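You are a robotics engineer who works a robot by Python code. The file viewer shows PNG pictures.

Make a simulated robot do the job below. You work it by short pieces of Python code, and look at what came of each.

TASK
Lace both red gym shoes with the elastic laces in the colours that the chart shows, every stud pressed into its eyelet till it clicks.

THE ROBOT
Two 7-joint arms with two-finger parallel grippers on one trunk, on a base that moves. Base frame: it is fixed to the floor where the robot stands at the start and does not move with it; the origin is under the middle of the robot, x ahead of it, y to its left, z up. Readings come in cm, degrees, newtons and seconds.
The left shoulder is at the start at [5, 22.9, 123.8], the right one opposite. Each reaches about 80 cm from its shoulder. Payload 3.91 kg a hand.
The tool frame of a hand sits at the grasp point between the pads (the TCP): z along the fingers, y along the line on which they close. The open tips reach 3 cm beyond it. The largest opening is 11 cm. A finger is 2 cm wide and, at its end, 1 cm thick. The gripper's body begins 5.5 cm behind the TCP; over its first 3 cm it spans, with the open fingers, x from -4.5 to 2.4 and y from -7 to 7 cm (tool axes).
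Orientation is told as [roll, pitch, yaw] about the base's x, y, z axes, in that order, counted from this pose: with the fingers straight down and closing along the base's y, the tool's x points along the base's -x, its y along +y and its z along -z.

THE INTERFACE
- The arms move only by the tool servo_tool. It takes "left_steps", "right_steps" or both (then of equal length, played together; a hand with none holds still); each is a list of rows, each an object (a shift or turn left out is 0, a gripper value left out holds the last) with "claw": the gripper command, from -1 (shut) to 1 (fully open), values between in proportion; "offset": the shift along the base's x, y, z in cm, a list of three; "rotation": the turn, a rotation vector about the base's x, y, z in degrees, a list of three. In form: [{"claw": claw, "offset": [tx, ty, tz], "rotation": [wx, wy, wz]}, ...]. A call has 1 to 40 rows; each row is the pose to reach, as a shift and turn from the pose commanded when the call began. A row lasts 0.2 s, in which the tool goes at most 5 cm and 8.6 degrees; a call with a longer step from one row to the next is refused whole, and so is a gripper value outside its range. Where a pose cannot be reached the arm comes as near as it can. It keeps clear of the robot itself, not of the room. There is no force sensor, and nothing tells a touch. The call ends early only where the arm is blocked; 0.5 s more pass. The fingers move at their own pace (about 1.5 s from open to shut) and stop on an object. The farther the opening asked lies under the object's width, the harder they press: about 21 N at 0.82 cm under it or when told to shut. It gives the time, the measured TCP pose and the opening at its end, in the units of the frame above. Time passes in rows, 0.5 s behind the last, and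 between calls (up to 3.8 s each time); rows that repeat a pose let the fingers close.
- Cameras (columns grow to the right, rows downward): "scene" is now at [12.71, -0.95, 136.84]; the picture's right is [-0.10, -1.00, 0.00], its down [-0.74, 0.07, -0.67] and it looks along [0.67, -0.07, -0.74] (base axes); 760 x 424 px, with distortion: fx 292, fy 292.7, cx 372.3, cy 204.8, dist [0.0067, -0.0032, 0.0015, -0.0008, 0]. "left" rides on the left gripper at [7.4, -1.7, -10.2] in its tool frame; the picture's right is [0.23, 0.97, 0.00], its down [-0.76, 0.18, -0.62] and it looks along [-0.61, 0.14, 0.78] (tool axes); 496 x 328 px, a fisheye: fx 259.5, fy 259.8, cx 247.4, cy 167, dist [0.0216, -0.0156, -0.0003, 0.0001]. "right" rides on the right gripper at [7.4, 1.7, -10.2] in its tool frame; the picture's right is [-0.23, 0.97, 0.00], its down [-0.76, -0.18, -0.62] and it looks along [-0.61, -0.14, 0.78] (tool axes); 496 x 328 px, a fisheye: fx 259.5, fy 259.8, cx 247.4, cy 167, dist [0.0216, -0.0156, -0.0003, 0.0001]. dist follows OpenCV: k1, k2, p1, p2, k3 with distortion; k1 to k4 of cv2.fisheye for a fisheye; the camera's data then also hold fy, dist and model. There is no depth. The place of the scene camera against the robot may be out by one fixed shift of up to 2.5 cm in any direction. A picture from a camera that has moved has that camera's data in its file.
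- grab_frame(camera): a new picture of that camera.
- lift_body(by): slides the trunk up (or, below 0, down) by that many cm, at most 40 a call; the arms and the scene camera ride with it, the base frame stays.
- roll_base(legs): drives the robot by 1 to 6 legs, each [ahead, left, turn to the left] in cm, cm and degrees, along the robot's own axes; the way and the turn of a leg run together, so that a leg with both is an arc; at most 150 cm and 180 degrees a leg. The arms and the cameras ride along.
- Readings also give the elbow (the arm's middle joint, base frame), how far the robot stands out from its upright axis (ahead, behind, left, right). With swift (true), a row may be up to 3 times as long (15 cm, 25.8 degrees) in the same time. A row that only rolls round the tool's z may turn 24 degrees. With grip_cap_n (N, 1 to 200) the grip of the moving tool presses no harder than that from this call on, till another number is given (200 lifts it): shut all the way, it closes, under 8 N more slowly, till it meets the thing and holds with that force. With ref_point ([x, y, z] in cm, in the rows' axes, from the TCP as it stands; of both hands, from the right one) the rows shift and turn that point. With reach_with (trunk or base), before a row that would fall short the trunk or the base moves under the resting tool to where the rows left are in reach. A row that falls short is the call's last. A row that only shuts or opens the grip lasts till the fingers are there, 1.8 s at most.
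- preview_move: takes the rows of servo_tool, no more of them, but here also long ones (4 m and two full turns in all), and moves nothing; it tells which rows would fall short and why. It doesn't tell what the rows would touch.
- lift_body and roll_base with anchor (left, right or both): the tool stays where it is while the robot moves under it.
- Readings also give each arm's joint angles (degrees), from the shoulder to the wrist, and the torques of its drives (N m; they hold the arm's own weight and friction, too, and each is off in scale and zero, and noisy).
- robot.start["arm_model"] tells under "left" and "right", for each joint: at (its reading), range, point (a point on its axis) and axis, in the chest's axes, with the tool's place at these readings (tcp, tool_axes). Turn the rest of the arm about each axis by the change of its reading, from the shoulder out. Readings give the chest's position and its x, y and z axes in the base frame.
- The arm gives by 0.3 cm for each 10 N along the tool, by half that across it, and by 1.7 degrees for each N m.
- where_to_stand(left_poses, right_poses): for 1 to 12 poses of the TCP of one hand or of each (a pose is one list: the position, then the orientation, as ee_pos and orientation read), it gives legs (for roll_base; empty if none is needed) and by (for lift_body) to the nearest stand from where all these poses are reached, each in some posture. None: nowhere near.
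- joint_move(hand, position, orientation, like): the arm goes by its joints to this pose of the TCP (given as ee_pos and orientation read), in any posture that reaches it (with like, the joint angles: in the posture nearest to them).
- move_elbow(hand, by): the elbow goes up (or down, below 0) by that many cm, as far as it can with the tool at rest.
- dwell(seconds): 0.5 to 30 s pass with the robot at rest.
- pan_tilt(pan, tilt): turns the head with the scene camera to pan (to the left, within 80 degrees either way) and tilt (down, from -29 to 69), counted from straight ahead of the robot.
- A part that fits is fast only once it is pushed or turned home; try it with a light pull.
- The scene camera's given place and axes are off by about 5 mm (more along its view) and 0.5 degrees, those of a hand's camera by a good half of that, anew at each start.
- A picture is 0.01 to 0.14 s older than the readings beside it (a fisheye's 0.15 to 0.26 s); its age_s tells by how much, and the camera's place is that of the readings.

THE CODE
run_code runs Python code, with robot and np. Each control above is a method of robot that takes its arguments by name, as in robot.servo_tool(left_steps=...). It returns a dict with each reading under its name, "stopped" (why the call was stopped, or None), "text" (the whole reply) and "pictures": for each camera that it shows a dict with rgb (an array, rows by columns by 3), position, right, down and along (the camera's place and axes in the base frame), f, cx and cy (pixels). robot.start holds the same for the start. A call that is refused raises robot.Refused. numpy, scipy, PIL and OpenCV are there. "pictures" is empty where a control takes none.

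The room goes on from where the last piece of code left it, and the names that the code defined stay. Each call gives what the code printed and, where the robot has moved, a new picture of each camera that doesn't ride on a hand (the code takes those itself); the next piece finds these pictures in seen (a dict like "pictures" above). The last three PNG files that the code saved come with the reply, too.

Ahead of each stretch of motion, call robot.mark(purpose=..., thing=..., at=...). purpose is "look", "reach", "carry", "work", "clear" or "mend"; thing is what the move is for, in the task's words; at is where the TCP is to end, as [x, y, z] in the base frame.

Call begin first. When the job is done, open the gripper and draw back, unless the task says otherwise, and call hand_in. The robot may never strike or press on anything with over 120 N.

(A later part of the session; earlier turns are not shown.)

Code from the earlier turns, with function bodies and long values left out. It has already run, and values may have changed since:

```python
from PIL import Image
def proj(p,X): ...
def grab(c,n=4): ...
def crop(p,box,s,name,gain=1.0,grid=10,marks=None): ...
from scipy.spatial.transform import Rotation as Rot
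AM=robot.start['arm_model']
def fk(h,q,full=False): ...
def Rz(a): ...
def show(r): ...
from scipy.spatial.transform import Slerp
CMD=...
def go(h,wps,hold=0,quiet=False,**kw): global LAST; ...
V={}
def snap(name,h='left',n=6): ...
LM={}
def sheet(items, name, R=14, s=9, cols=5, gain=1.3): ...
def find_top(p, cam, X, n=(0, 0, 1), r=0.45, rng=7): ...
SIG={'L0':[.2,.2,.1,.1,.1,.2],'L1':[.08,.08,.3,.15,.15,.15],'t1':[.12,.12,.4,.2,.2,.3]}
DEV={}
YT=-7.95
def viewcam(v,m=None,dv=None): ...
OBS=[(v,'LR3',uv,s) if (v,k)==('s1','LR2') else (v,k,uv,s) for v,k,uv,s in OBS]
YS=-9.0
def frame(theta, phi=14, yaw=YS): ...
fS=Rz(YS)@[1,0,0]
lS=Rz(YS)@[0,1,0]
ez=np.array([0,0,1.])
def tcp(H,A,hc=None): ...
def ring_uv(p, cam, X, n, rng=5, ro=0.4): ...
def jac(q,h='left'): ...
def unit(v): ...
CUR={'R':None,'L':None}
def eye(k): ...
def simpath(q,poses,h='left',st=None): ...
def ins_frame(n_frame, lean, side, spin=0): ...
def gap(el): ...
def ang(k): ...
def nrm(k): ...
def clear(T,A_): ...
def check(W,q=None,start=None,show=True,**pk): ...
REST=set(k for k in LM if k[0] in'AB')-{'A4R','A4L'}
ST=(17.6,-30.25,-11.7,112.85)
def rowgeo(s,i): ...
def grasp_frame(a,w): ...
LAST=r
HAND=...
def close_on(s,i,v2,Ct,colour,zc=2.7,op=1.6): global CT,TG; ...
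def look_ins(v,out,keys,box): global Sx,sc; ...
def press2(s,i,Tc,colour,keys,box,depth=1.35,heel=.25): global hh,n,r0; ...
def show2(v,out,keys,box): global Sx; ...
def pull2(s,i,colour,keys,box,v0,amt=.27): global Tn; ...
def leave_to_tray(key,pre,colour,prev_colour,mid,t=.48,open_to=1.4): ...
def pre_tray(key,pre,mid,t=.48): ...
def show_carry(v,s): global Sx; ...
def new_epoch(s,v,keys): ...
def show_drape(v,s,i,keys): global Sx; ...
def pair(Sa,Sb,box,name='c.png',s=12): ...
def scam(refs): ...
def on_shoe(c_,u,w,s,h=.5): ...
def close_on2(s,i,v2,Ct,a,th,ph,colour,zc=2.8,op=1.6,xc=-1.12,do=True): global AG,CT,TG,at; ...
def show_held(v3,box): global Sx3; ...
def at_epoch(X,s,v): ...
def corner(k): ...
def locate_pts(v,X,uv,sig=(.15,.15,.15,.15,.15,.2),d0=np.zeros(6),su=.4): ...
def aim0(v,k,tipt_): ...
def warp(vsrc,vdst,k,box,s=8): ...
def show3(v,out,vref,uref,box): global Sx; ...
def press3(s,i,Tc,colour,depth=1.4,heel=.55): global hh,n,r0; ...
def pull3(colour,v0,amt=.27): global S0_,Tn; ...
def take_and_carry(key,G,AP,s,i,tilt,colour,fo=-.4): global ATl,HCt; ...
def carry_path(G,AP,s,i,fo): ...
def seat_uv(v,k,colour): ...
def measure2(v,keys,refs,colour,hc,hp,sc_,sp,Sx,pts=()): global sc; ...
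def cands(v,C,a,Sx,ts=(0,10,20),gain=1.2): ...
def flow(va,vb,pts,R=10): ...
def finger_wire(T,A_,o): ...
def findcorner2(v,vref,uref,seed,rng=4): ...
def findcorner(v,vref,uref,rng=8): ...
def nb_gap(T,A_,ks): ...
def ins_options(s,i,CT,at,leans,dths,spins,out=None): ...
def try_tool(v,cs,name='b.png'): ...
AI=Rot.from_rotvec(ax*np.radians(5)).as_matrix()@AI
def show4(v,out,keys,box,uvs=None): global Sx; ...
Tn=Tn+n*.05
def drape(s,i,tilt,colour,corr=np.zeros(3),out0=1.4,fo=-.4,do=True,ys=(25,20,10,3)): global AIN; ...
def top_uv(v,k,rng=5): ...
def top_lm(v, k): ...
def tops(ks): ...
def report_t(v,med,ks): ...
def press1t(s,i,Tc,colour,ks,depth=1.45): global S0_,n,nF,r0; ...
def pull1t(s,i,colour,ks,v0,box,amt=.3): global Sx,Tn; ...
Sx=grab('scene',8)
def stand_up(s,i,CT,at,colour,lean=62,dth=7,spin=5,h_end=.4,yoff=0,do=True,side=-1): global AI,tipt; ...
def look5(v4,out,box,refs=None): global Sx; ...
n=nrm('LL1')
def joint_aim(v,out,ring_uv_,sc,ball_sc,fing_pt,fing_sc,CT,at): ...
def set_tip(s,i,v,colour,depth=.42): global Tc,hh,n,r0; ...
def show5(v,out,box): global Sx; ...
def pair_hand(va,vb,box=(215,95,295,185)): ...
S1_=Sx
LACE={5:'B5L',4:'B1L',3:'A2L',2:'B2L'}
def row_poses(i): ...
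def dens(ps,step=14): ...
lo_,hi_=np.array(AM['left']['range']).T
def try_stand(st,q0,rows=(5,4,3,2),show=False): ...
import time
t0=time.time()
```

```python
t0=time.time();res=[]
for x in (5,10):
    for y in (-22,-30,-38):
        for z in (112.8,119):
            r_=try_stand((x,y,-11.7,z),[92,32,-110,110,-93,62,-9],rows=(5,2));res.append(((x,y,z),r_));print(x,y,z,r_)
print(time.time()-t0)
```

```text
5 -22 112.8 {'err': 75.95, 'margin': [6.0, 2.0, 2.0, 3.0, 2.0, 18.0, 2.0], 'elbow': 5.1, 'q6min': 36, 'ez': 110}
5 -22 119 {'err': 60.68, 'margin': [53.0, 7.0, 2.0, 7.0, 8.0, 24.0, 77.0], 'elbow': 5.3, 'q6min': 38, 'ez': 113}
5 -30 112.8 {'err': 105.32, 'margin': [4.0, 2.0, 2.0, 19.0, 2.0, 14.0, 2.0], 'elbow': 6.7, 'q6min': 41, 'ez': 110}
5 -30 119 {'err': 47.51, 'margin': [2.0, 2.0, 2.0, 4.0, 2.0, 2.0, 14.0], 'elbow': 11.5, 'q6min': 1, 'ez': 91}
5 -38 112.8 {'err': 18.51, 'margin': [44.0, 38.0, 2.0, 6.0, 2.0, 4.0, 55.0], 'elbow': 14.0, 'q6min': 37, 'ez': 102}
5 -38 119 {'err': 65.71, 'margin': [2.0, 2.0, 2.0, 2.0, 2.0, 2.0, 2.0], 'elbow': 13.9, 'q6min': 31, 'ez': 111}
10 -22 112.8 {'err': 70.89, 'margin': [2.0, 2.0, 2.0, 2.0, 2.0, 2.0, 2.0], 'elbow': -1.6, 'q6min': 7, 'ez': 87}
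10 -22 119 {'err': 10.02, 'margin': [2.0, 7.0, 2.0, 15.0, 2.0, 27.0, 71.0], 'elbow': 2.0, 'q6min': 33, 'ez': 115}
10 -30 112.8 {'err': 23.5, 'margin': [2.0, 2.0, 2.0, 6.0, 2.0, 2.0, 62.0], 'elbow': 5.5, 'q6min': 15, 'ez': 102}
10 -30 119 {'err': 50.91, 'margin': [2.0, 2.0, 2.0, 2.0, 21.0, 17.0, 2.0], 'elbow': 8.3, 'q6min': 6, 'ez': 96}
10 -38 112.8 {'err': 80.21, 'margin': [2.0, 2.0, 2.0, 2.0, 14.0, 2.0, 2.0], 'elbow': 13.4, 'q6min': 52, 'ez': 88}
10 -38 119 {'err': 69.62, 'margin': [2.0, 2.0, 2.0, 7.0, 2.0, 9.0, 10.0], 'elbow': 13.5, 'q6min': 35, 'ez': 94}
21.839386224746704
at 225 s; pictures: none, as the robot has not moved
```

```python
def ik_q3(T,A_,q,q3,st):
    x,y,th,z=st;B=Rz(th);Tb=B.T@(np.array(T)-[x,y,z]);Ab=B.T@A_;q=np.array(q,float);q[2]=q3;fr=np.array([1,1,0,1,1,1,1.])
    for it in range(40):
        t,a_=fk('left',q);e=np.r_[(Tb-t)/100,Rot.from_matrix(Ab@a_.T).as_rotvec()]
        if np.abs(e).max()<1e-3: break
        J=jac(q)*fr;dq=np.degrees(J.T@np.linalg.solve(J@J.T+1e-4*np.eye(6),e));q=q+dq*min(1,25/np.abs(dq).max())
    t,a_,pts=fk('left',q,True);return q,np.abs(e).max()<2e-3,B@pts[3]+[x,y,z]
def scan(st,i,idx=(1,4,6,7),q3s=(-140,-120,-100,-80,-60)):
    ps=row_poses(i)
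    for j in idx:
        print('row',i,'pose',j)
        for q3 in q3s:
            q,ok,el=ik_q3(*ps[j],[85,60,-100,100,-100,70,0],q3,st);q[4]=(q[4]+180)%360-180;q[6]=(q[6]+180)%360-180
            if ok: print('   ',q.round(0),'elbow',el.round(0),'gap %.1f'%gap(el),'OK' if (np.minimum(q-lo_,hi_-q)>5).all() else '')
for st in [(5,-30,-11.7,112.8),(8,-45,-11.7,112.8)]:
    print(st);scan(st,5)
```

```text
(5, -30, -11.7, 112.8)
row 5 pose 1
    [ 108.   11. -140.   87.  -68.   57.  -25.] elbow [ 44. -10. 121.] gap 35.0 OK
    [  96.   21. -120.   88.  -86.   72.  -21.] elbow [ 45.  -5. 115.] gap 30.1 OK
    [  82.   25. -100.   87. -100.   86.  -22.] elbow [ 45.  -3. 109.] gap 27.9 OK
    [  68.   25.  -80.   87. -114.   98.  -26.] elbow [ 43.  -3. 102.] gap 27.8 OK
    [  55.   21.  -60.   87. -130.  110.  -34.] elbow [41. -4. 96.] gap 29.8 
row 5 pose 4
    [  95.   46. -140.   32.  -12.   97. -110.] elbow [ 41.   8. 113.] gap 17.6 OK
    [  90.   49. -120.   33.  -27.   98. -105.] elbow [ 40.   9. 112.] gap 16.6 OK
    [  84.   50. -100.   32.  -42.  101. -102.] elbow [ 40.   9. 110.] gap 16.2 OK
    [ 77.  50. -80.  32. -56. 104. -99.] elbow [ 40.   9. 108.] gap 16.2 OK
    [ 71.  49. -60.  32. -71. 108. -97.] elbow [ 39.   9. 107.] gap 16.6 OK
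row 5 pose 6
    [ 108.   32. -140.   57.  -63.   87.   29.] elbow [ 43.   1. 120.] gap 24.1 OK
    [ 101.   37. -120.   57.  -78.   95.   32.] elbow [ 43.   3. 117.] gap 21.9 OK
    [  91.   40. -100.   57.  -92.  103.   33.] elbow [ 43.   4. 113.] gap 20.9 OK
    [  82.   40.  -80.   57. -106.  110.   32.] elbow [ 43.   4. 110.] gap 20.9 
    [  73.   37.  -60.   57. -122.  117.   28.] elbow [ 42.   3. 106.] gap 21.9 
row 5 pose 7
    [ 113.   76. -140.  124. -170.   50.   53.] elbow [ 29.  19. 115.] gap 8.0 
    [  95.   79. -120.  124. -169.   51.   46.] elbow [ 28.  19. 113.] gap 7.5 
    [  77.   80. -100.  124. -168.   52.   42.] elbow [ 27.  20. 111.] gap 7.4 
    [  59.   80.  -80.  124. -167.   53.   38.] elbow [ 27.  20. 109.] gap 7.3 
    [  40.   79.  -60.  124. -166.   54.   33.] elbow [ 26.  20. 108.] gap 7.4 
(8, -45, -11.7, 112.8)
row 5 pose 1
    [ 111.   41. -140.  108.  -90.   61.  -25.] elbow [ 44.  -9. 120.] gap 34.2 OK
    [  97.   50. -120.  108.  -99.   74.  -26.] elbow [ 43.  -6. 114.] gap 31.0 OK
    [  81.   53. -100.  108. -106.   84.  -29.] elbow [ 42.  -5. 109.] gap 29.7 OK
    [  65.   53.  -80.  108. -112.   94.  -32.] elbow [ 40.  -4. 105.] gap 29.6 OK
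    [  50.   50.  -60.  108. -120.  103.  -37.] elbow [ 39.  -5. 100.] gap 30.6 OK
row 5 pose 4
row 5 pose 6
    [ 112.   51. -140.   61.  -74.   86.   18.] elbow [ 42.  -5. 119.] gap 30.2 OK
    [ 103.   55. -120.   61.  -87.   94.   19.] elbow [ 41.  -3. 116.] gap 28.7 OK
    [  92.   58. -100.   61.  -98.  100.   19.] elbow [ 41.  -3. 113.] gap 28.1 OK
    [  81.   57.  -80.   61. -108.  106.   18.] elbow [ 40.  -3. 110.] gap 28.1 OK
    [  70.   55.  -60.   61. -120.  112.   15.] elbow [ 40.  -3. 107.] gap 28.7 
row 5 pose 7
    [ 129.  113. -140.  117. -143.   33.   -5.] elbow [ 16.   6. 105.] gap 21.9 OK
    [  99.  105. -120.  117. -154.   26.   16.] elbow [ 18.   7. 111.] gap 20.7 OK
    [  75.  103. -100.  117. -163.   24.   30.] elbow [ 19.   7. 114.] gap 20.6 
    [  51.  103.  -80.  117. -172.   23.   44.] elbow [ 20.   7. 116.] gap 20.7 
    [ 26. 105. -60. 117. 176.  22.  60.] elbow [ 22.   7. 119.] gap 21.1
at 225 s; pictures: none, as the robot has not moved
```

```python
def lean_pose(i,lean,dth,spin):
    out='RR%d'%i;A4=ins_frame(frame(ang(out)[0]+dth,ang(out)[1]),lean,-1,-spin);return eye(out)+nrm(out)*.47-A4@[-1.1,0,2.85],A4
def best(T,A_,st,seed,q3s=(-135,-115,-95)):
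    o=[]
    for q3 in q3s:
        q,ok,el=ik_q3(T,A_,seed,q3,st);q[4]=(q[4]+270)%360-270
        o.append(np.minimum(q-lo_,hi_-q)[[0,1,3,4,5,6]].min() if ok and gap(el)>3 else -99)
    return np.round(o).astype(int).tolist()
t0=time.time()
for z in (104,112.8):
  for x,y in [(10,-30),(10,-38),(14,-38),(14,-46),(18,-46)]:
    st=(x,y,-11.7,z);p5,p2=row_poses(5),row_poses(2);S1=[85,60,-100,100,-100,70,0];S2=[95,95,-120,120,-150,35,30]
    print(z,x,y,'lean5',best(*lean_pose(5,64,6,22),st,S2),'lean2',best(*lean_pose(2,64,6,22),st,S2),'first2',best(*p2[4],st,[90,50,-120,40,-30,98,-105]),'grasp2',best(*p2[6],st,S1),'tray',best(*p5[1],st,S1))
print(time.time()-t0)
```

```text
104 10 -30 lean5 [10, 10, 10] lean2 [29, 29, 29] first2 [14, 12, 9] grasp2 [19, 11, 3] tray [38, 35, 20]
104 10 -38 lean5 [16, 16, 16] lean2 [34, 35, 35] first2 [-99, -99, -99] grasp2 [19, 11, 5] tray [32, 32, 20]
104 14 -38 lean5 [9, 9, 9] lean2 [26, 26, 26] first2 [9, 6, 3] grasp2 [19, 10, 3] tray [24, 24, 20]
104 14 -46 lean5 [-99, 20, 20] lean2 [19, 37, 37] first2 [-99, -99, -99] grasp2 [18, 11, 5] tray [18, 18, 18]
104 18 -46 lean5 [-99, 12, 14] lean2 [0, 29, 29] first2 [-2, -3, -6] grasp2 [16, 9, 3] tray [10, 10, 10]
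112.8 10 -30 lean5 [8, 8, 9] lean2 [31, 31, 31] first2 [18, 17, 14] grasp2 [27, 20, 12] tray [38, 39, 24]
112.8 10 -38 lean5 [19, 19, 18] lean2 [37, 37, 37] first2 [-99, -99, -99] grasp2 [28, 21, 14] tray [36, 36, 26]
112.8 14 -38 lean5 [12, 12, 12] lean2 [29, 29, 29] first2 [14, 12, 10] grasp2 [29, 20, 13] tray [28, 28, 24]
112.8 14 -46 lean5 [-99, 23, 23] lean2 [39, 39, 39] first2 [-99, -99, -99] grasp2 [28, 21, 15] tray [22, 22, 23]
112.8 18 -46 lean5 [-99, 17, 17] lean2 [28, 31, 31] first2 [-99, -99, -99] grasp2 [27, 20, 14] tray [15, 15, 15]
9.865951776504517
at 225 s; pictures: none, as the robot has not moved
```

```python
Sx=grab('scene',4);Image.fromarray(Sx['rgb']).resize((1520,848),Image.BICUBIC).save('a.png')
crop(Sx,(185,140,345,260),7,'b.png',1.2,grid=10)
p=grab('left',3);Image.fromarray(p['rgb']).resize((992,656),Image.BICUBIC).save('c.png')
print(CMD['left'],Tn,n,ST,CUR,LAST['left_joint angles'],{k:v for k,v in LAST.items() if k not in('pictures','text')})
print({k:LM[k] for k in sorted(REST)})
```

```text
[array([71.54, 13.59, 90.63]), array([[ 0.63,  0.27,  0.73],
       [ 0.42, -0.91, -0.02],
       [ 0.65,  0.32, -0.69]]), -1.0] [71.38 13.38 90.21] [0.31 0.43 0.85] (17.6, -30.25, -11.7, 112.85) {'R': 'R3', 'L': 'L11'} [61.9, 99.6, -82.2, 107.6, -121.4, 27.7, 65.8] {'stopped': None, 'time': 224.6, 'left_ee_pos': [71.42, 13.69, 90.55], 'left_orientation': [25.0, 40.5, -146.3], 'left_opening': 0.75, 'left_joint angles': [61.9, 99.6, -82.2, 107.6, -121.4, 27.7, 65.8], 'left_joint torques': [6.19, 6.62, 8.13, -0.1, -0.61, -1.07, 0.06], 'left_elbow': [30.69, 22.19, 114.03], 'right_ee_pos': [49.98, -65.72, 101.28], 'right_orientation': [0.0, 0.0, -11.7], 'right_opening': 11.0, 'right_joint angles': [-28.5, 130.6, 28.3, 117.3, -60.5, 69.2, -138.2], 'right_joint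 torques': [7.01, 5.88, 6.64, -2.66, 0.02, 0.0, -0.08], 'right_elbow': [24.24, -78.39, 130.1], "left joints allow a turn about the tool's z of": [300.0, -110.0], 'trunk travel left (down, up)': [-34.6, 15.7], 'robot x, y, heading': [17.97, -30.41, -11.7], 'stands out': [47.2, 29.5, 60.4, 53.3], 'chest position': [17.56, -30.2, 112.49], 'chest axes': [[0.9793, -0.2024, -0.0002], [0.2024, 0.9793, -0.0003], [0.0002, 0.0002, 1.0]], 'head pan, tilt': [28.0, 40.1]}
{'A2L': array([ 68.56, -18.72,  80.32]), 'A2R': array([ 68.02, -23.07,  80.3 ]), 'B1L': array([ 71.41, -29.14,  80.32]), 'B1R': array([ 70.88, -33.45,  80.32]), 'B2L': array([ 67.23, -28.58,  80.32]), 'B2R': array([ 66.66, -32.93,  80.32]), 'B5L': array([ 54.78, -26.95,  80.33]), 'B5R': array([ 54.19, -31.28,  80.32])}
at 225 s; pictures: a.png, b.png, c.png
```

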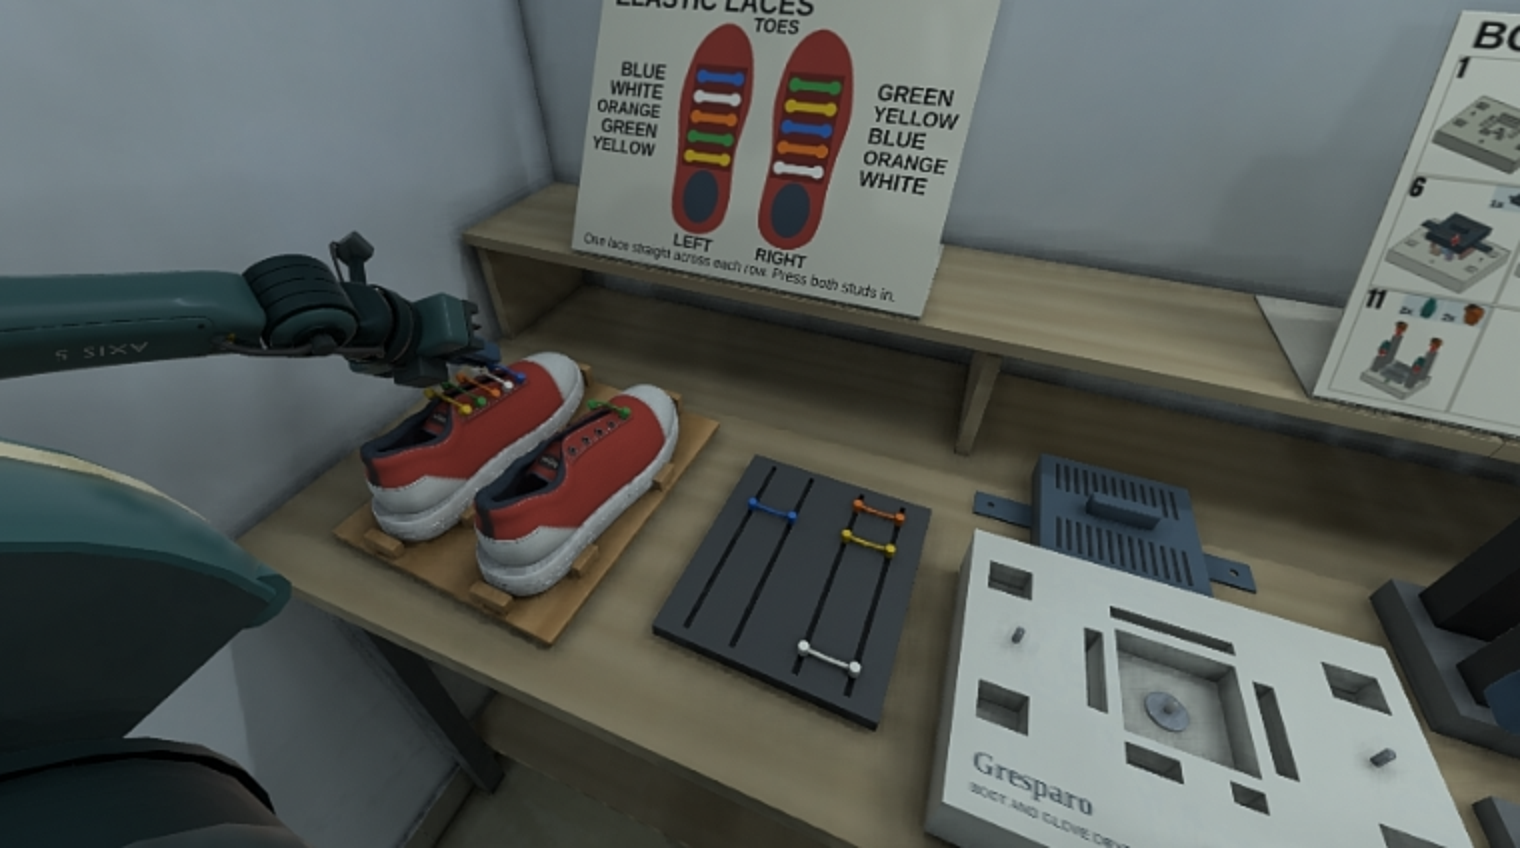

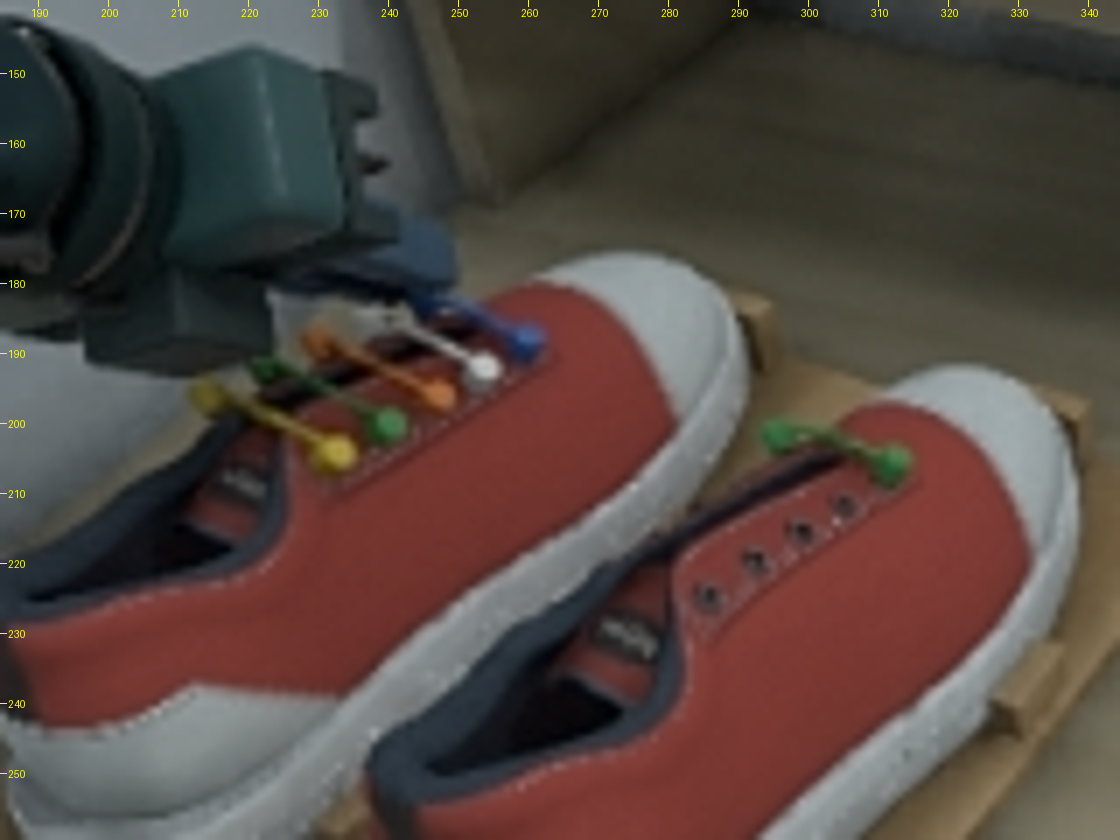

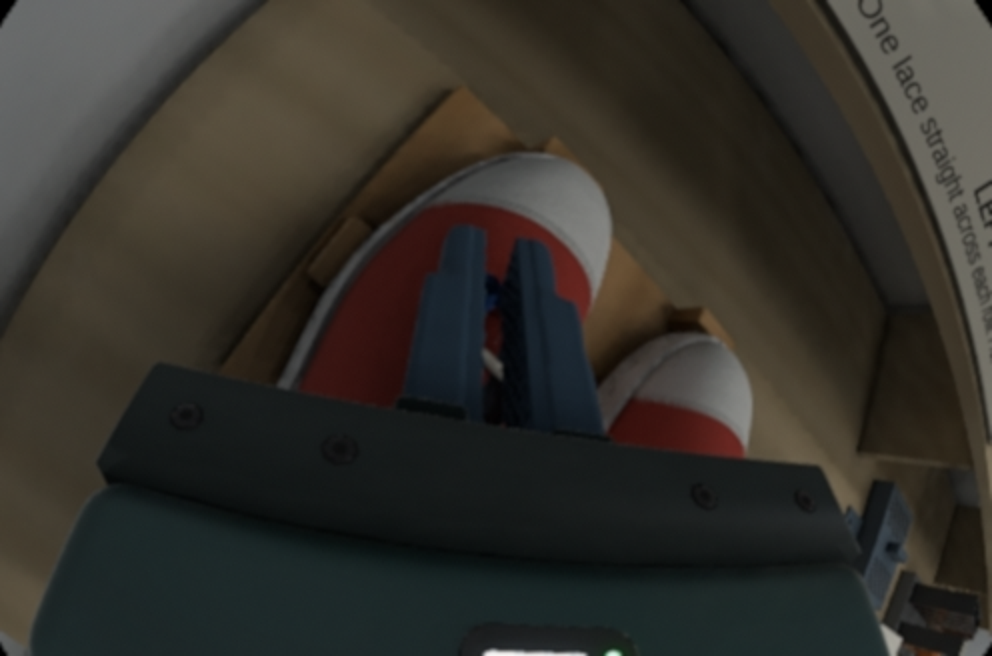

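```python
print(lo_,hi_)
seedL=np.array([40,100,-120,120,-150,40,60.])
rp5=row_poses(5);rp2=row_poses(2)
for st in [(13,-35),(12,-34),(13,-37),(11,-35),(14,-38)]:
    S_=(st[0],st[1],-11.7,112.8)
    print(st,'lean5',best(*lean_pose(5,64,6,22),S_,seedL),'lean2',best(*lean_pose(2,64,6,22),S_,seedL),'first2',best(*rp2[4],S_,seedL),'first5',best(*rp5[4],S_,seedL),'grasp5',best(*rp5[6],S_,seedL),'tray5',best(*rp5[1],S_,seedL),'tray4',best(*row_poses(4)[1],S_,seedL))
```

```text
[ -66.  -23. -147.    2. -164. -115. -172.] [170. 147. 147. 144. 164. 115. 172.]
(13, -35) lean5 [11, 11, 9] lean2 [28, 28, 28] first2 [18, 16, 13] first5 [-60, 22, 19] grasp5 [26, 18, 10] tray5 [33, 33, 24] tray4 [37, 40, 29]
(12, -34) lean5 [12, 12, 9] lean2 [29, 29, 29] first2 [17, 15, 12] first5 [-62, 22, 19] grasp5 [27, 18, 10] tray5 [36, 36, 24] tray4 [34, 39, 29]
(13, -37) lean5 [13, 13, 12] lean2 [29, 30, 30] first2 [-77, 11, 9] first5 [-62, 19, 16] grasp5 [26, 17, 10] tray5 [31, 31, 24] tray4 [40, 40, 29]
(11, -35) lean5 [14, 14, 12] lean2 [32, 32, 32] first2 [5, 5, 4] first5 [-65, 20, 17] grasp5 [27, 18, 10] tray5 [37, 37, 25] tray4 [35, 39, 30]
(14, -38) lean5 [12, 12, 12] lean2 [29, 29, 29] first2 [-74, 12, 10] first5 [22, 19, 16] grasp5 [25, 17, 10] tray5 [28, 28, 24] tray4 [42, 40, 29]
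at 225 s; pictures: none, as the robot has not moved
```

```python
p=grab('right',2);Image.fromarray(p['rgb']).resize((992,656),Image.BICUBIC).save('a.png')
STn=(12.5,-35.5,-11.7,112.8)
A_=frame(-10,0,YT);sl=Slerp([0,1],Rot.from_matrix([AI,A_]))
print('total turn',np.degrees(Rot.from_matrix(A_@AI.T).magnitude()))
W=[(Tn+n*1.8,AI,1.4,.5),(np.array([68,6,99.]),sl(.3).as_matrix(),2.0),(np.array([63,-8,100.]),sl(.7).as_matrix(),2.4)]
q_,end=check(W)
print(try_stand(STn,q_))
for q3 in(-100,-115,-130):
    T_,A2=rp5[0];q,ok,el=ik_q3(T_,A2,q_,q3,STn);print(q3,q.round(0),ok,el.round(0),try_stand(STn,q,rows=(5,4)))
o=simpath(q_,dens([(end[0]+[-5,-5.3,0],end[1])]+rp5),st=STn)
for x in o[::3]: print(x[0].round(0),x[1].round(0),round(x[3],2))
```

```text
total turn 130.9759704511859
14 {'wall': 7.1, 'shoe': 2.3, 'shelf': 19.4, 'box': 9.0, 'elbow': 4.6, 'ikerr': 0.0} [ 73.  73. -59. 122. -93.  96.  -4.]
{'err': 3.24, 'margin': [41.0, 37.0, 2.0, 7.0, 2.0, 3.0, 60.0], 'elbow': 10.5, 'q6min': 40, 'ez': 101}
-100 [  92.   40. -100.  114.  -95.   91.  -12.] True [ 50.  -1. 113.] {'err': 18.84, 'margin': [41.0, 37.0, 2.0, 5.0, 2.0, 11.0, 64.0], 'elbow': 10.5, 'q6min': 24, 'ez': 109}
-115 [ 104.   37. -115.  114.  -88.   80.  -11.] True [ 50.  -3. 118.] {'err': 109.82, 'margin': [2.0, 2.0, 2.0, 2.0, 2.0, 2.0, 2.0], 'elbow': 10.6, 'q6min': 60, 'ez': 89}
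-130 [ 116.   30. -130.  114.  -80.   68.  -13.] True [ 50.  -5. 124.] {'err': 1.02, 'margin': [41.0, 36.0, 2.0, 7.0, 2.0, 22.0, 64.0], 'elbow': 10.6, 'q6min': 47, 'ez': 105}
[ 72.  62. -63. 122. -98. 101.  -6.] [ 43.   9. 109.] 0.0
[  64.   39.  -80.  111. -114.  100.  -16.] [ 48.  -1. 102.] 0.0
[ 65.  67. -61. 111. -89.  94. -32.] [ 40.  11. 108.] 0.0
[ 59.  76. -56.  74. -62.  95. -73.] [ 36.  13. 109.] 0.0
[ 59.  75. -59.  74. -67.  91. -62.] [ 37.  13. 109.] 0.0
[ 66.  74. -62.  88. -88.  92. -13.] [ 38.  13. 109.] 0.0
[  74.   61.  -67.   86. -103.  111.   27.] [ 43.   8. 109.] 0.0
[  85.   66.  -89.   97. -105.  100.   39.] [ 42.  10. 112.] 0.0
[  80.   86.  -94.  128. -138.   72.   35.] [ 32.  15. 112.] 0.0
[ 128.  108. -145.  137. -162.   51.   20.] [ 23.  16. 106.] 0.74
at 225 s; pictures: a.png
```

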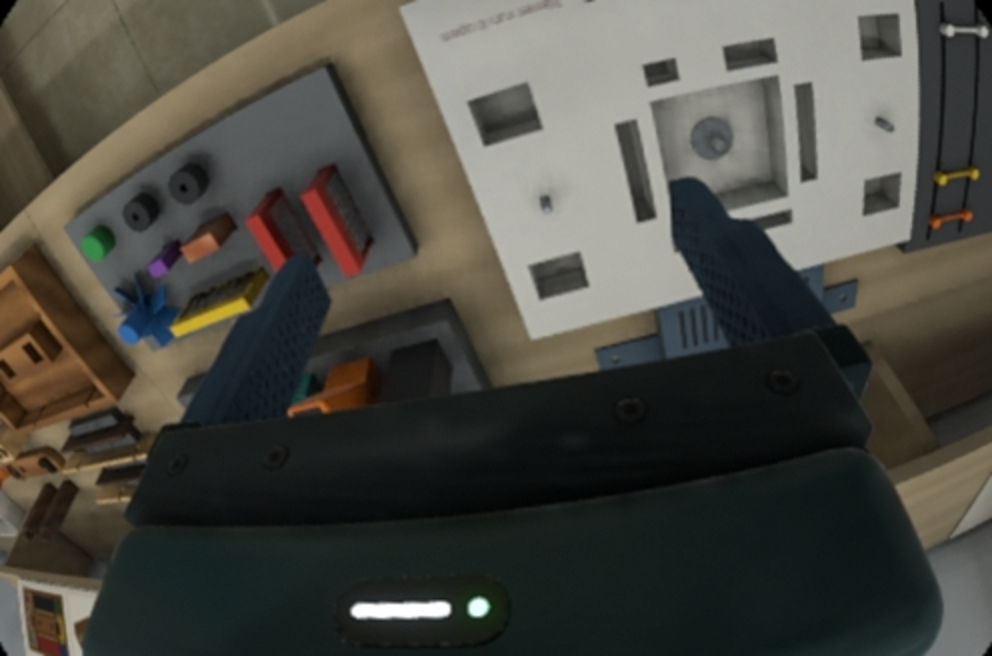

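```python
AP=frame(-10,0,YT);sl=Slerp([0,1],Rot.from_matrix([AI,AP]));G=LM['B5L']-[0,0,.52]-AP@[0,0,3]
off=np.array([5.06,5.3,0])
W=[(Tn+n*1.8,AI,1.4,.5),(np.array([68,2,98.5]),sl(.48).as_matrix(),2.4),(G+off+[0,0,9],AP,2.4)]
check(W)
robot.mark(purpose='clear',thing='blue lace',at=(Tn+n*1.8).tolist())
go('left',[(Tn+n*.1,AI,None),(Tn+n*.1,AI,1.4)],quiet=True)
robot.mark(purpose='reach',thing='white lace',at=W[-1][0].tolist())
r=go('left',W);print(r['left_elbow'])
Sx=grab('scene',8);V['S10']=Sx;crop(Sx,(195,160,335,250),9,'b.png',1.2,grid=10)
```

```text
20 {'wall': 7.1, 'shoe': 2.3, 'shelf': 17.4, 'box': 9.0, 'elbow': 4.6, 'ikerr': 0.0} [  74.   39.  -76.  115. -102.  108.  -14.]
t 230.2 rows 20 stop None pos [59.73, -22.04, 91.9] err [-0.04  0.13  0.14] [ 0.3  -0.04 -0.15] open 2.35 q [81.5, 40.1, -84.0, 114.5, -97.9, 103.2, -12.8] chest z 112.56
[54.68, 4.29, 109.18]
at 230 s; pictures: scene, b.png
```

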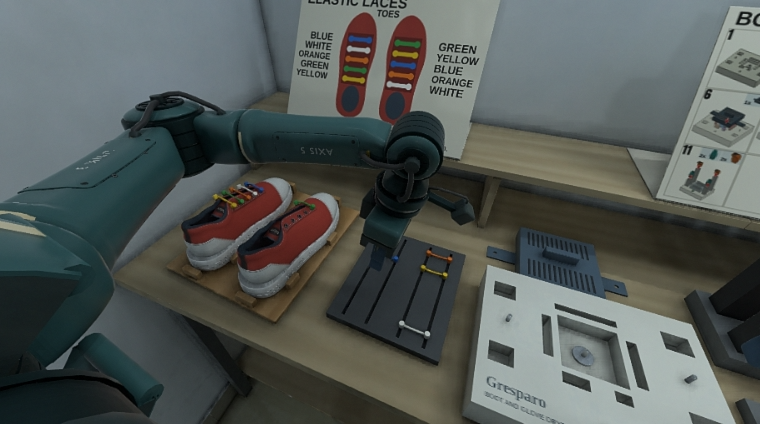

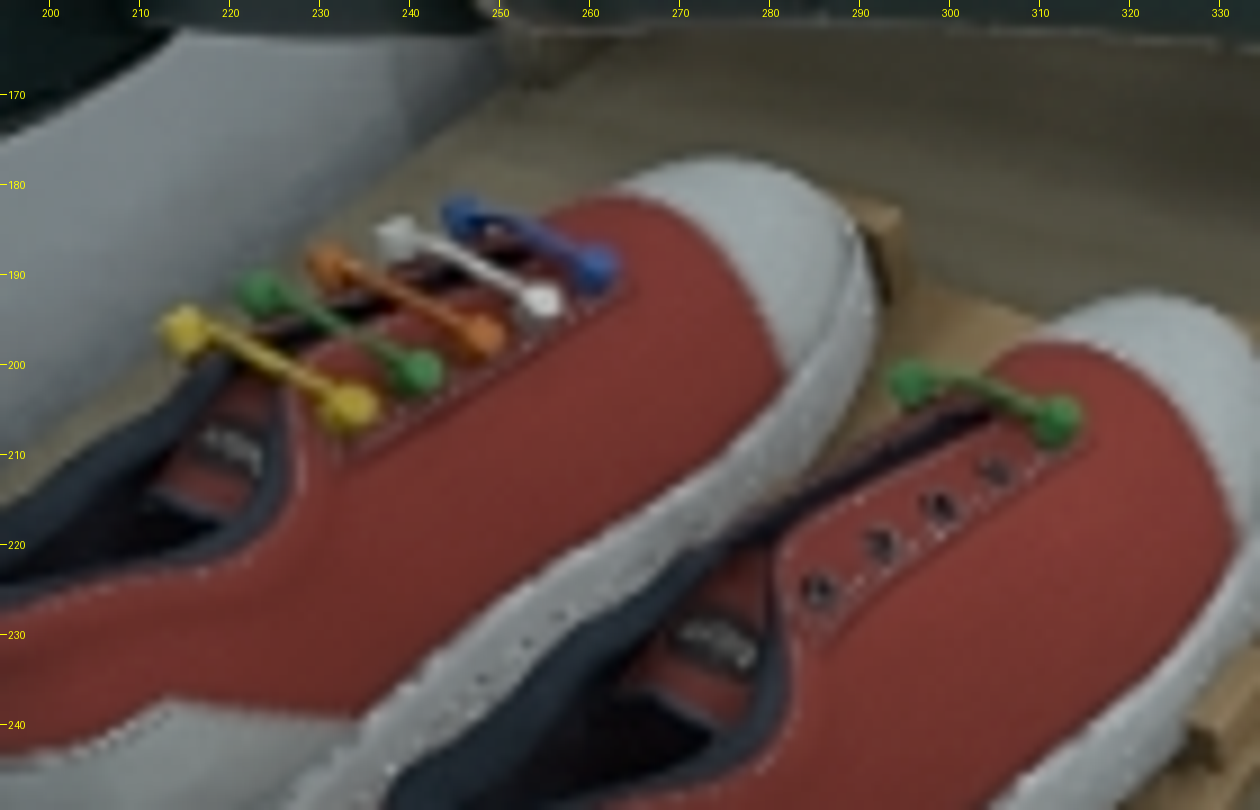

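```python
pb=snap('m0');rb=LAST
robot.mark(purpose='reach',thing='white lace',at=(G+[0,0,9]).tolist())
r=robot.roll_base(legs=[[-3.9,-6.2,0]])
print(r['text'][:1500])
ra=r
for k in['robot x, y, heading','chest position','chest axes','left_ee_pos','left_orientation','left_joint angles']: print(k,rb[k],ra[k])
```

```text
time: 231.6
left_ee_pos: [54.69, -27.53, 91.88]
left_orientation: [0.0, -10.1, 82.0]
left_opening: 2.35
left_joint angles: [81.4, 40.2, -83.9, 114.6, -98.0, 103.1, -12.8]
left_joint torques: [11.41, 0.6, 5.65, 1.01, -0.18, 0.09, 0.05]
left_elbow: [49.92, -0.95, 109.3]
right_ee_pos: [44.89, -71.13, 101.26]
right_orientation: [0.0, 0.0, -11.7]
right_opening: 11.0
right_joint angles: [-28.6, 130.6, 28.3, 117.4, -60.6, 69.1, -138.2]
right_joint torques: [6.81, 6.22, 6.63, -2.8, 0.01, 0.02, -0.08]
right_elbow: [19.29, -83.73, 129.95]
trunk travel left (down, up): [-34.6, 15.7]
robot x, y, heading: [12.66, -35.5, -11.7]
stands out: [45.6, 29.5, 47.5, 53.3]
chest position: [12.36, -35.41, 112.62]
chest axes: [[0.9793, -0.2025, 0.0001], [0.2025, 0.9793, 0.0003], [-0.0002, -0.0003, 1.0]]
head pan, tilt: [28.0, 40.1]
robot x, y, heading [17.97, -30.41, -11.7] [12.66, -35.5, -11.7]
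chest position [17.49, -30.2, 112.56] [12.36, -35.41, 112.62]
chest axes [[0.9793, -0.2024, 0.0001], [0.2024, 0.9793, -0.0002], [-0.0001, 0.0002, 1.0]] [[0.9793, -0.2025, 0.0001], [0.2025, 0.9793, 0.0003], [-0.0002, -0.0003, 1.0]]
left_ee_pos [59.73, -22.04, 91.9] [54.69, -27.53, 91.88]
left_orientation [0.0, -10.3, 81.9] [0.0, -10.1, 82.0]
left_joint angles [81.5, 40.1, -84.0, 114.5, -97.9, 103.2, -12.8] [81.4, 40.2, -83.9, 114.6, -98.0, 103.1, -12.8]
at 232 s; pictures: scene
```

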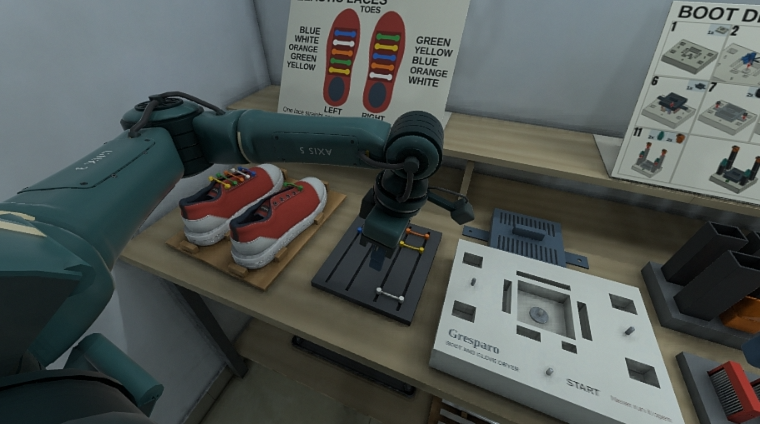

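```python
LAST=ra
dB=np.array([-5.16,-5.25,0]);CMD['left']=[CMD['left'][0]+dB,CMD['left'][1],CMD['left'][2]]
ST=(12.44,-35.5,-11.7,112.85)
pa=snap('m1')
for v in('m0','m1'):
    cam=viewcam(v);print({k:proj(cam,LM[k])[0].round(0) for k in sorted(REST)})
    print({k:proj(cam,eye(k))[0].round(0) for k in ['RR2','RR5']})
a_=crop(V['m0'],(0,0,496,230),2,'a.png',1.4,grid=20,marks=proj(viewcam('m0'),[LM[k] for k in REST]+[eye('RR%d'%j) for j in range(2,6)]))
b_=crop(V['m1'],(0,0,496,230),2,'a.png',1.4,grid=20,marks=proj(viewcam('m1'),[LM[k] for k in REST]+[eye('RR%d'%j) for j in range(2,6)]))
im=Image.new('RGB',(a_.width,a_.height*2));im.paste(a_,(0,0));im.paste(b_,(0,a_.height));im.save('a.png')
S11=grab('scene',10);V['S11']=S11;DEV['S11']=DEV['S9'].copy();print(DEV['S9'],SIG['S9'],S11['position'],V['S9']['position'],V['S10']['position'])
cam=viewcam('S11');crop(S11,(195,155,335,245),9,'b.png',1.2,grid=10,marks=proj(cam,[eye('RR%d'%j) for j in range(2,6)]+[eye(k)+nrm(k)*.5 for k in['RR1','RL1']+['L%s%d'%(c,j) for c in'LR' for j in range(1,6)]]))
print([(o[0],o[1]) for o in OBS if o[0][0]=='S'])
```

```text
{'A2L': array([154.,  89.]), 'A2R': array([154.,  46.]), 'B1L': array([111., -19.]), 'B1R': array([114., -71.]), 'B2L': array([160., -18.]), 'B2R': array([168., -72.]), 'B5L': array([323.,  16.]), 'B5R': array([342., -34.])}
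{'RR2': array([163., 234.]), 'RR5': array([209., 254.])}
{'A2L': array([117., 129.]), 'A2R': array([113.,  96.]), 'B1L': array([71., 43.]), 'B1R': array([67., -1.]), 'B2L': array([109.,  45.]), 'B2R': array([108.,  -2.]), 'B5L': array([249.,  66.]), 'B5R': array([262.,  18.])}
{'RR2': array([134., 247.]), 'RR5': array([172., 264.])}
[ 0.06  0.7  -0.07 -0.2  -0.44 -0.07] [2, 2, 2, 0.8, 0.8, 0.8] [ 25.51 -33.16 127.  ] [ 29.44 -29.75 126.18] [ 30.63 -27.79 126.99]
[('S0', 'A1L'), ('S0', 'A1R'), ('S0', 'A2L'), ('S0', 'A2R'), ('S0', 'A3L'), ('S0', 'A3R'), ('S0', 'A4L'), ('S0', 'A4R'), ('S0', 'A5L'), ('S0', 'A5R'), ('S0', 'B1L'), ('S0', 'B1R'), ('S0', 'B2L'), ('S0', 'B2R'), ('S0', 'B3L'), ('S0', 'B3R'), ('S0', 'B4L'), ('S0', 'B4R'), ('S0', 'B5L'), ('S0', 'B5R'), ('S1', 'A1L'), ('S1', 'A1R'), ('S1', 'A2L'), ('S1', 'A2R'), ('S1', 'A3L'), ('S1', 'A3R'), ('S1', 'A4L'), ('S1', 'A4R'), ('S1', 'A5L'), ('S1', 'A5R'), ('S1', 'B1L'), ('S1', 'B2L'), ('S1', 'B2R'), ('S1', 'B3L'), ('S1', 'B3R'), ('S1', 'B4L'), ('S1', 'B4R'), ('S1', 'B5L'), ('S1', 'B5R'), ('S1', 'LR1'), ('S1', 'LR2'), ('S1', 'LR3'), ('S1', 'LR4'), ('S1', 'LR5'), ('S1', 'RR1'), ('S1', 'RR2'), ('S1', 'RR3'), ('S1', 'RR4'), ('S1', 'RR5'), ('S0', 'LR1'), ('S0', 'LR2'), ('S0', 'LR3'), ('S0', 'LR4'), ('S0', 'LR5'), ('S0', 'LL5'), ('S0', 'LL4'), ('S0', 'LL3'), ('S0', 'LL1'), ('S0', 'RL5'), ('S0', 'RL4'), ('S0', 'RL3'), ('S0', 'RR5'), ('S0', 'RR1'), ('S1', 'LL5'), ('S1', 'LL4'), ('S1', 'LL3'), ('S1', 'LL2'), ('S1', 'LL1'), ('S1', 'RL1'), ('S1', 'RL2'), ('S9', 'A1L'), ('S9', 'A1R'), ('S9', 'A2L'), ('S9', 'A2R'), ('S9', 'A3L'), ('S9', 'A3R'), ('S9', 'A5L'), ('S9', 'A5R'), ('S9', 'B1L'), ('S9', 'B1R'), ('S9', 'B2L'), ('S9', 'B2R'), ('S9', 'B3L'), ('S9', 'B3R'), ('S9', 'B4L'), ('S9', 'B4R'), ('S9', 'B5L'), ('S9', 'B5R'), ('S9', 'RR2'),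 ('S9', 'RR3'), ('S9', 'RR4'), ('S9', 'RR5')]
at 232 s; pictures: a.png, b.png
```

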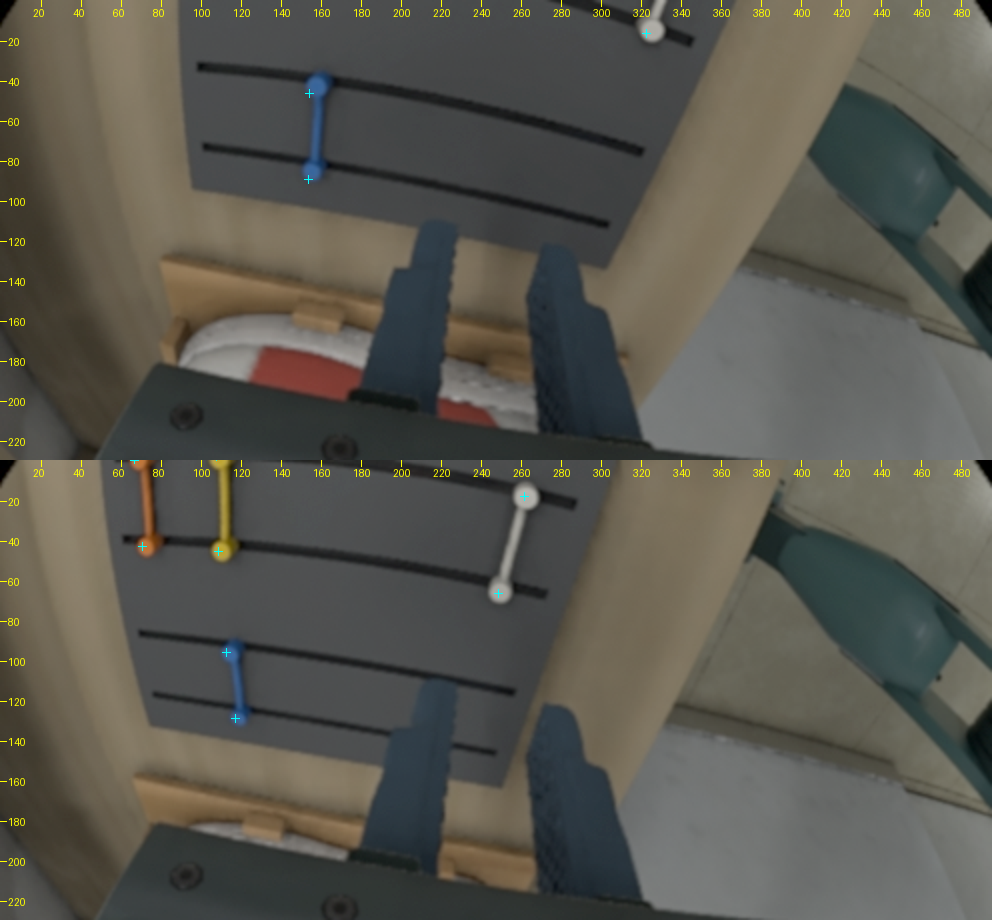

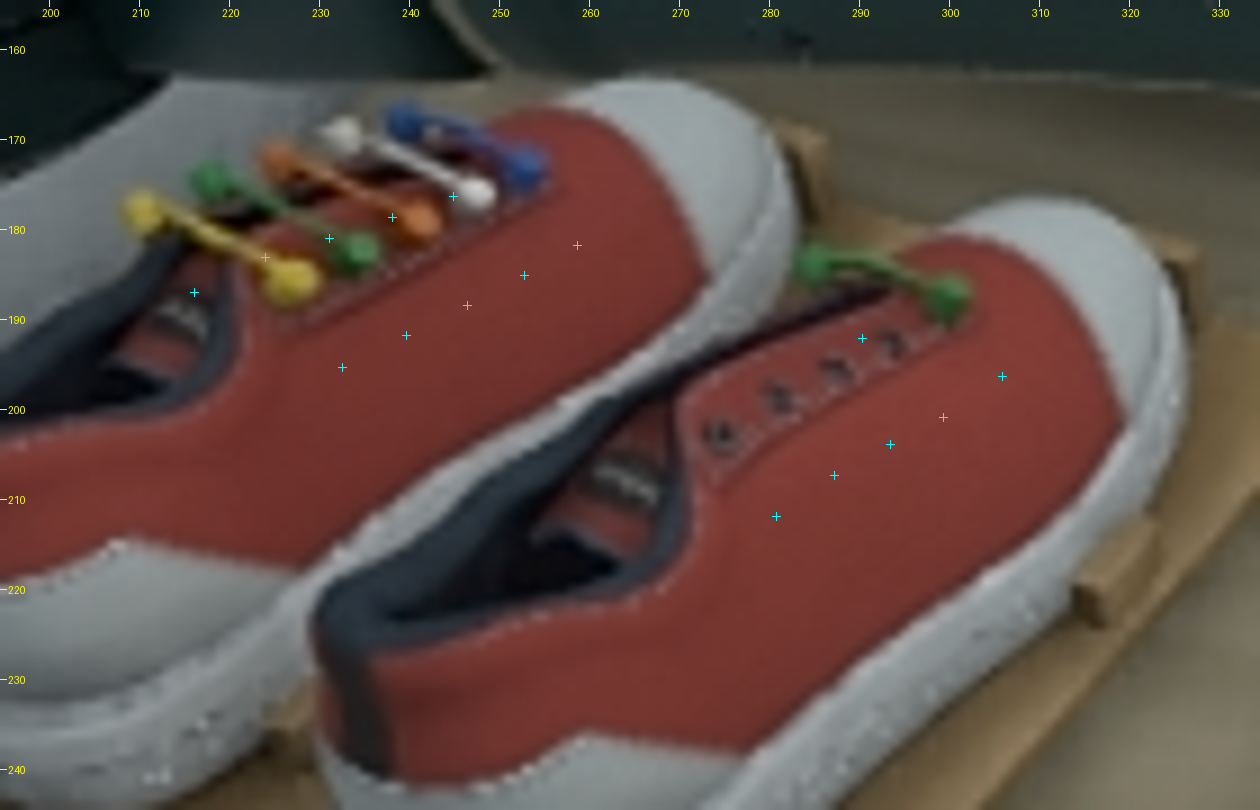

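```python
S11['position']=S11['position']-(V['S10']['position']-V['S9']['position'])
cam=viewcam('S11')
ks=['RR2','RR3','RR4','RR5'];obs={k:ring_uv(S11,cam,eye(k),nrm(k),rng=2.5)[0] for k in ks}
for k in ['A2L','B1R','B2L','B2R','B5L','B5R']: obs[k]=find_top(S11,cam,LM[k],rng=2)[0]
for k,u in obs.items(): print(k,u,u-proj(cam,eye(k) if k[0]=='R' else LM[k])[0])
sheet([(S11,k,u) for k,u in obs.items()],'a.png',R=8,s=12)
for v in('m0','m1'):
    cam=viewcam(v)
    for k in sorted(REST):
        uv=proj(cam,LM[k])[0]
        if uv[1]>10: u=find_top(V[v],cam,LM[k],rng=6)[0];print(v,k,u-uv)
```

```text
RR2 [292.82 194.09] [-0.3  1.1]
RR3 [287.32 196.91] [0.2 1.1]
RR4 [281.81 199.72] [1.  0.7]
RR5 [275.13 202.89] [ 0.8 -0.4]
A2L [359.27 228.47] [ 0.3 -0.4]
B1R [426.64 234.99] [ 0.3 -0.2]
B2L [401.47 241.94] [ 0.4 -0.4]
B2R [421.49 248.39] [ 0.5 -0.3]
B5L [378.32 289.05] [0.1 0.2]
B5R [401.04 297.57] [0.2 0. ]
m0 A2L [ 1.7 -3.5]
m0 A2R [ 3.4 -3.7]
m0 B5L [ 2.5 -1.2]
m1 A2L [1.3 0.2]
m1 A2R [1.9 0.6]
m1 B1L [1.5 0.4]
m1 B2L [1.2 0.4]
m1 B5L [ 0.5 -0.3]
m1 B5R [0.4 0. ]
at 232 s; pictures: a.png
```

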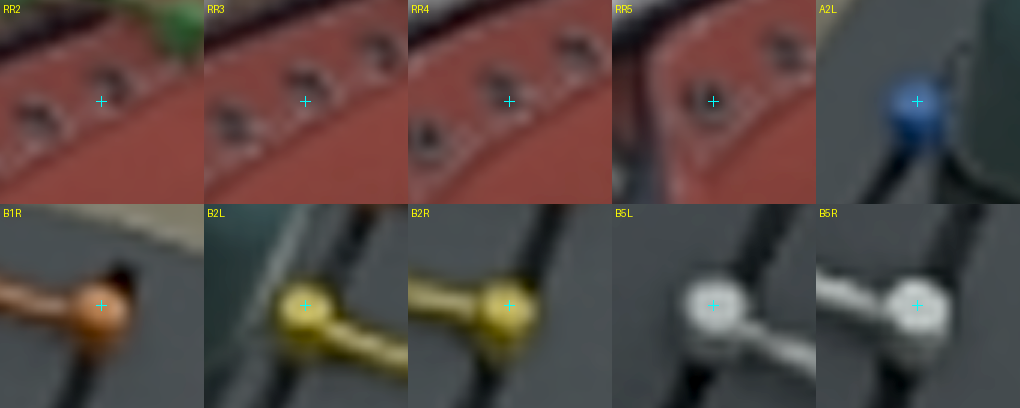

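```python
def dark_uv(S_,uv,R=3.2):
    a_=S_['rgb'].astype(float);uv=np.array(uv,float)
    for it in range(6):
        xs,ys=np.meshgrid(np.arange(int(uv[0])-5,int(uv[0])+7),np.arange(int(uv[1])-5,int(uv[1])+7))
        red=(a_[ys,xs,0]-a_[ys,xs,1]);w=np.clip(np.percentile(red,75)-red-8,0,None)*np.exp(-(((xs-uv[0])**2+(ys-uv[1])**2)/R**2)**2)
        uv=np.array([(w*xs).sum(),(w*ys).sum()])/w.sum()
    return uv
cam=viewcam('S11')
for k in['RR2','RR3','RR4','RR5']: u=proj(cam,eye(k))[0];print(k,u,dark_uv(S11,u)-u)
def scam(refs):
    c_=dict(viewcam('S11'));d=np.mean([np.array([r_[1],r_[2]])-proj(c_,eye(r_[0])+nrm(r_[0])*(r_[3] if len(r_)>3 else .5))[0] for r_ in refs],0);c_['cx']+=d[0];c_['cy']+=d[1];return c_
def scam_e(S_,ks):
    c_=dict(viewcam('S11'));d=np.array([dark_uv(S_,proj(c_,eye(k))[0])-proj(c_,eye(k))[0] for k in ks]);m=np.median(d,0);c_['cx']+=m[0];c_['cy']+=m[1];print('scene shift',m,d.std(0));return c_
AP=frame(-10,0,YT);key='B5L';top=LM[key];G=top-[0,0,.52]-AP@[0,0,3]
W=[(G+[0,0,5],AP,2.3),(G+[0,0,2.2],AP,2.2,.7)]
check(W);robot.mark(purpose='reach',thing='white lace',at=G.tolist())
r=go('left',W,hold=2);v='h'+key;snap(v);cam=viewcam(v)
print({k:proj(cam,LM[k])[0].round(0) for k in sorted(REST)})
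crop(V[v],(20,0,400,200),3,'a.png',1.3,grid=20,marks=proj(cam,[LM[k] for k in REST]))
```

```text
RR2 [293.12 192.99] [ 0.67 -0.53]
RR3 [287.12 195.81] [ 0.51 -0.02]
RR4 [280.81 199.02] [0.61 0.01]
RR5 [274.33 203.29] [0.32 0.03]
3 {'wall': 54.5, 'shoe': 11.6, 'shelf': 26.1, 'box': 6.7, 'elbow': 25.2, 'ikerr': 0.0} [  74.   40.  -89.  112. -107.   96.  -14.]
t 233.3 rows 5 stop None pos [54.81, -27.63, 85.48] err [ 0.1  -0.16  0.52] [ 0.21  0.07 -0.03] open 2.15 q [75.2, 39.3, -88.3, 111.9, -105.7, 97.1, -13.7] chest z 112.62
{'A2L': array([ 94., 176.]), 'A2R': array([ 83., 143.]), 'B1L': array([27., 82.]), 'B1R': array([15., 29.]), 'B2L': array([69., 86.]), 'B2R': array([60., 27.]), 'B5L': array([247., 114.]), 'B5R': array([265.,  52.])}
at 233 s; pictures: scene, a.png
```

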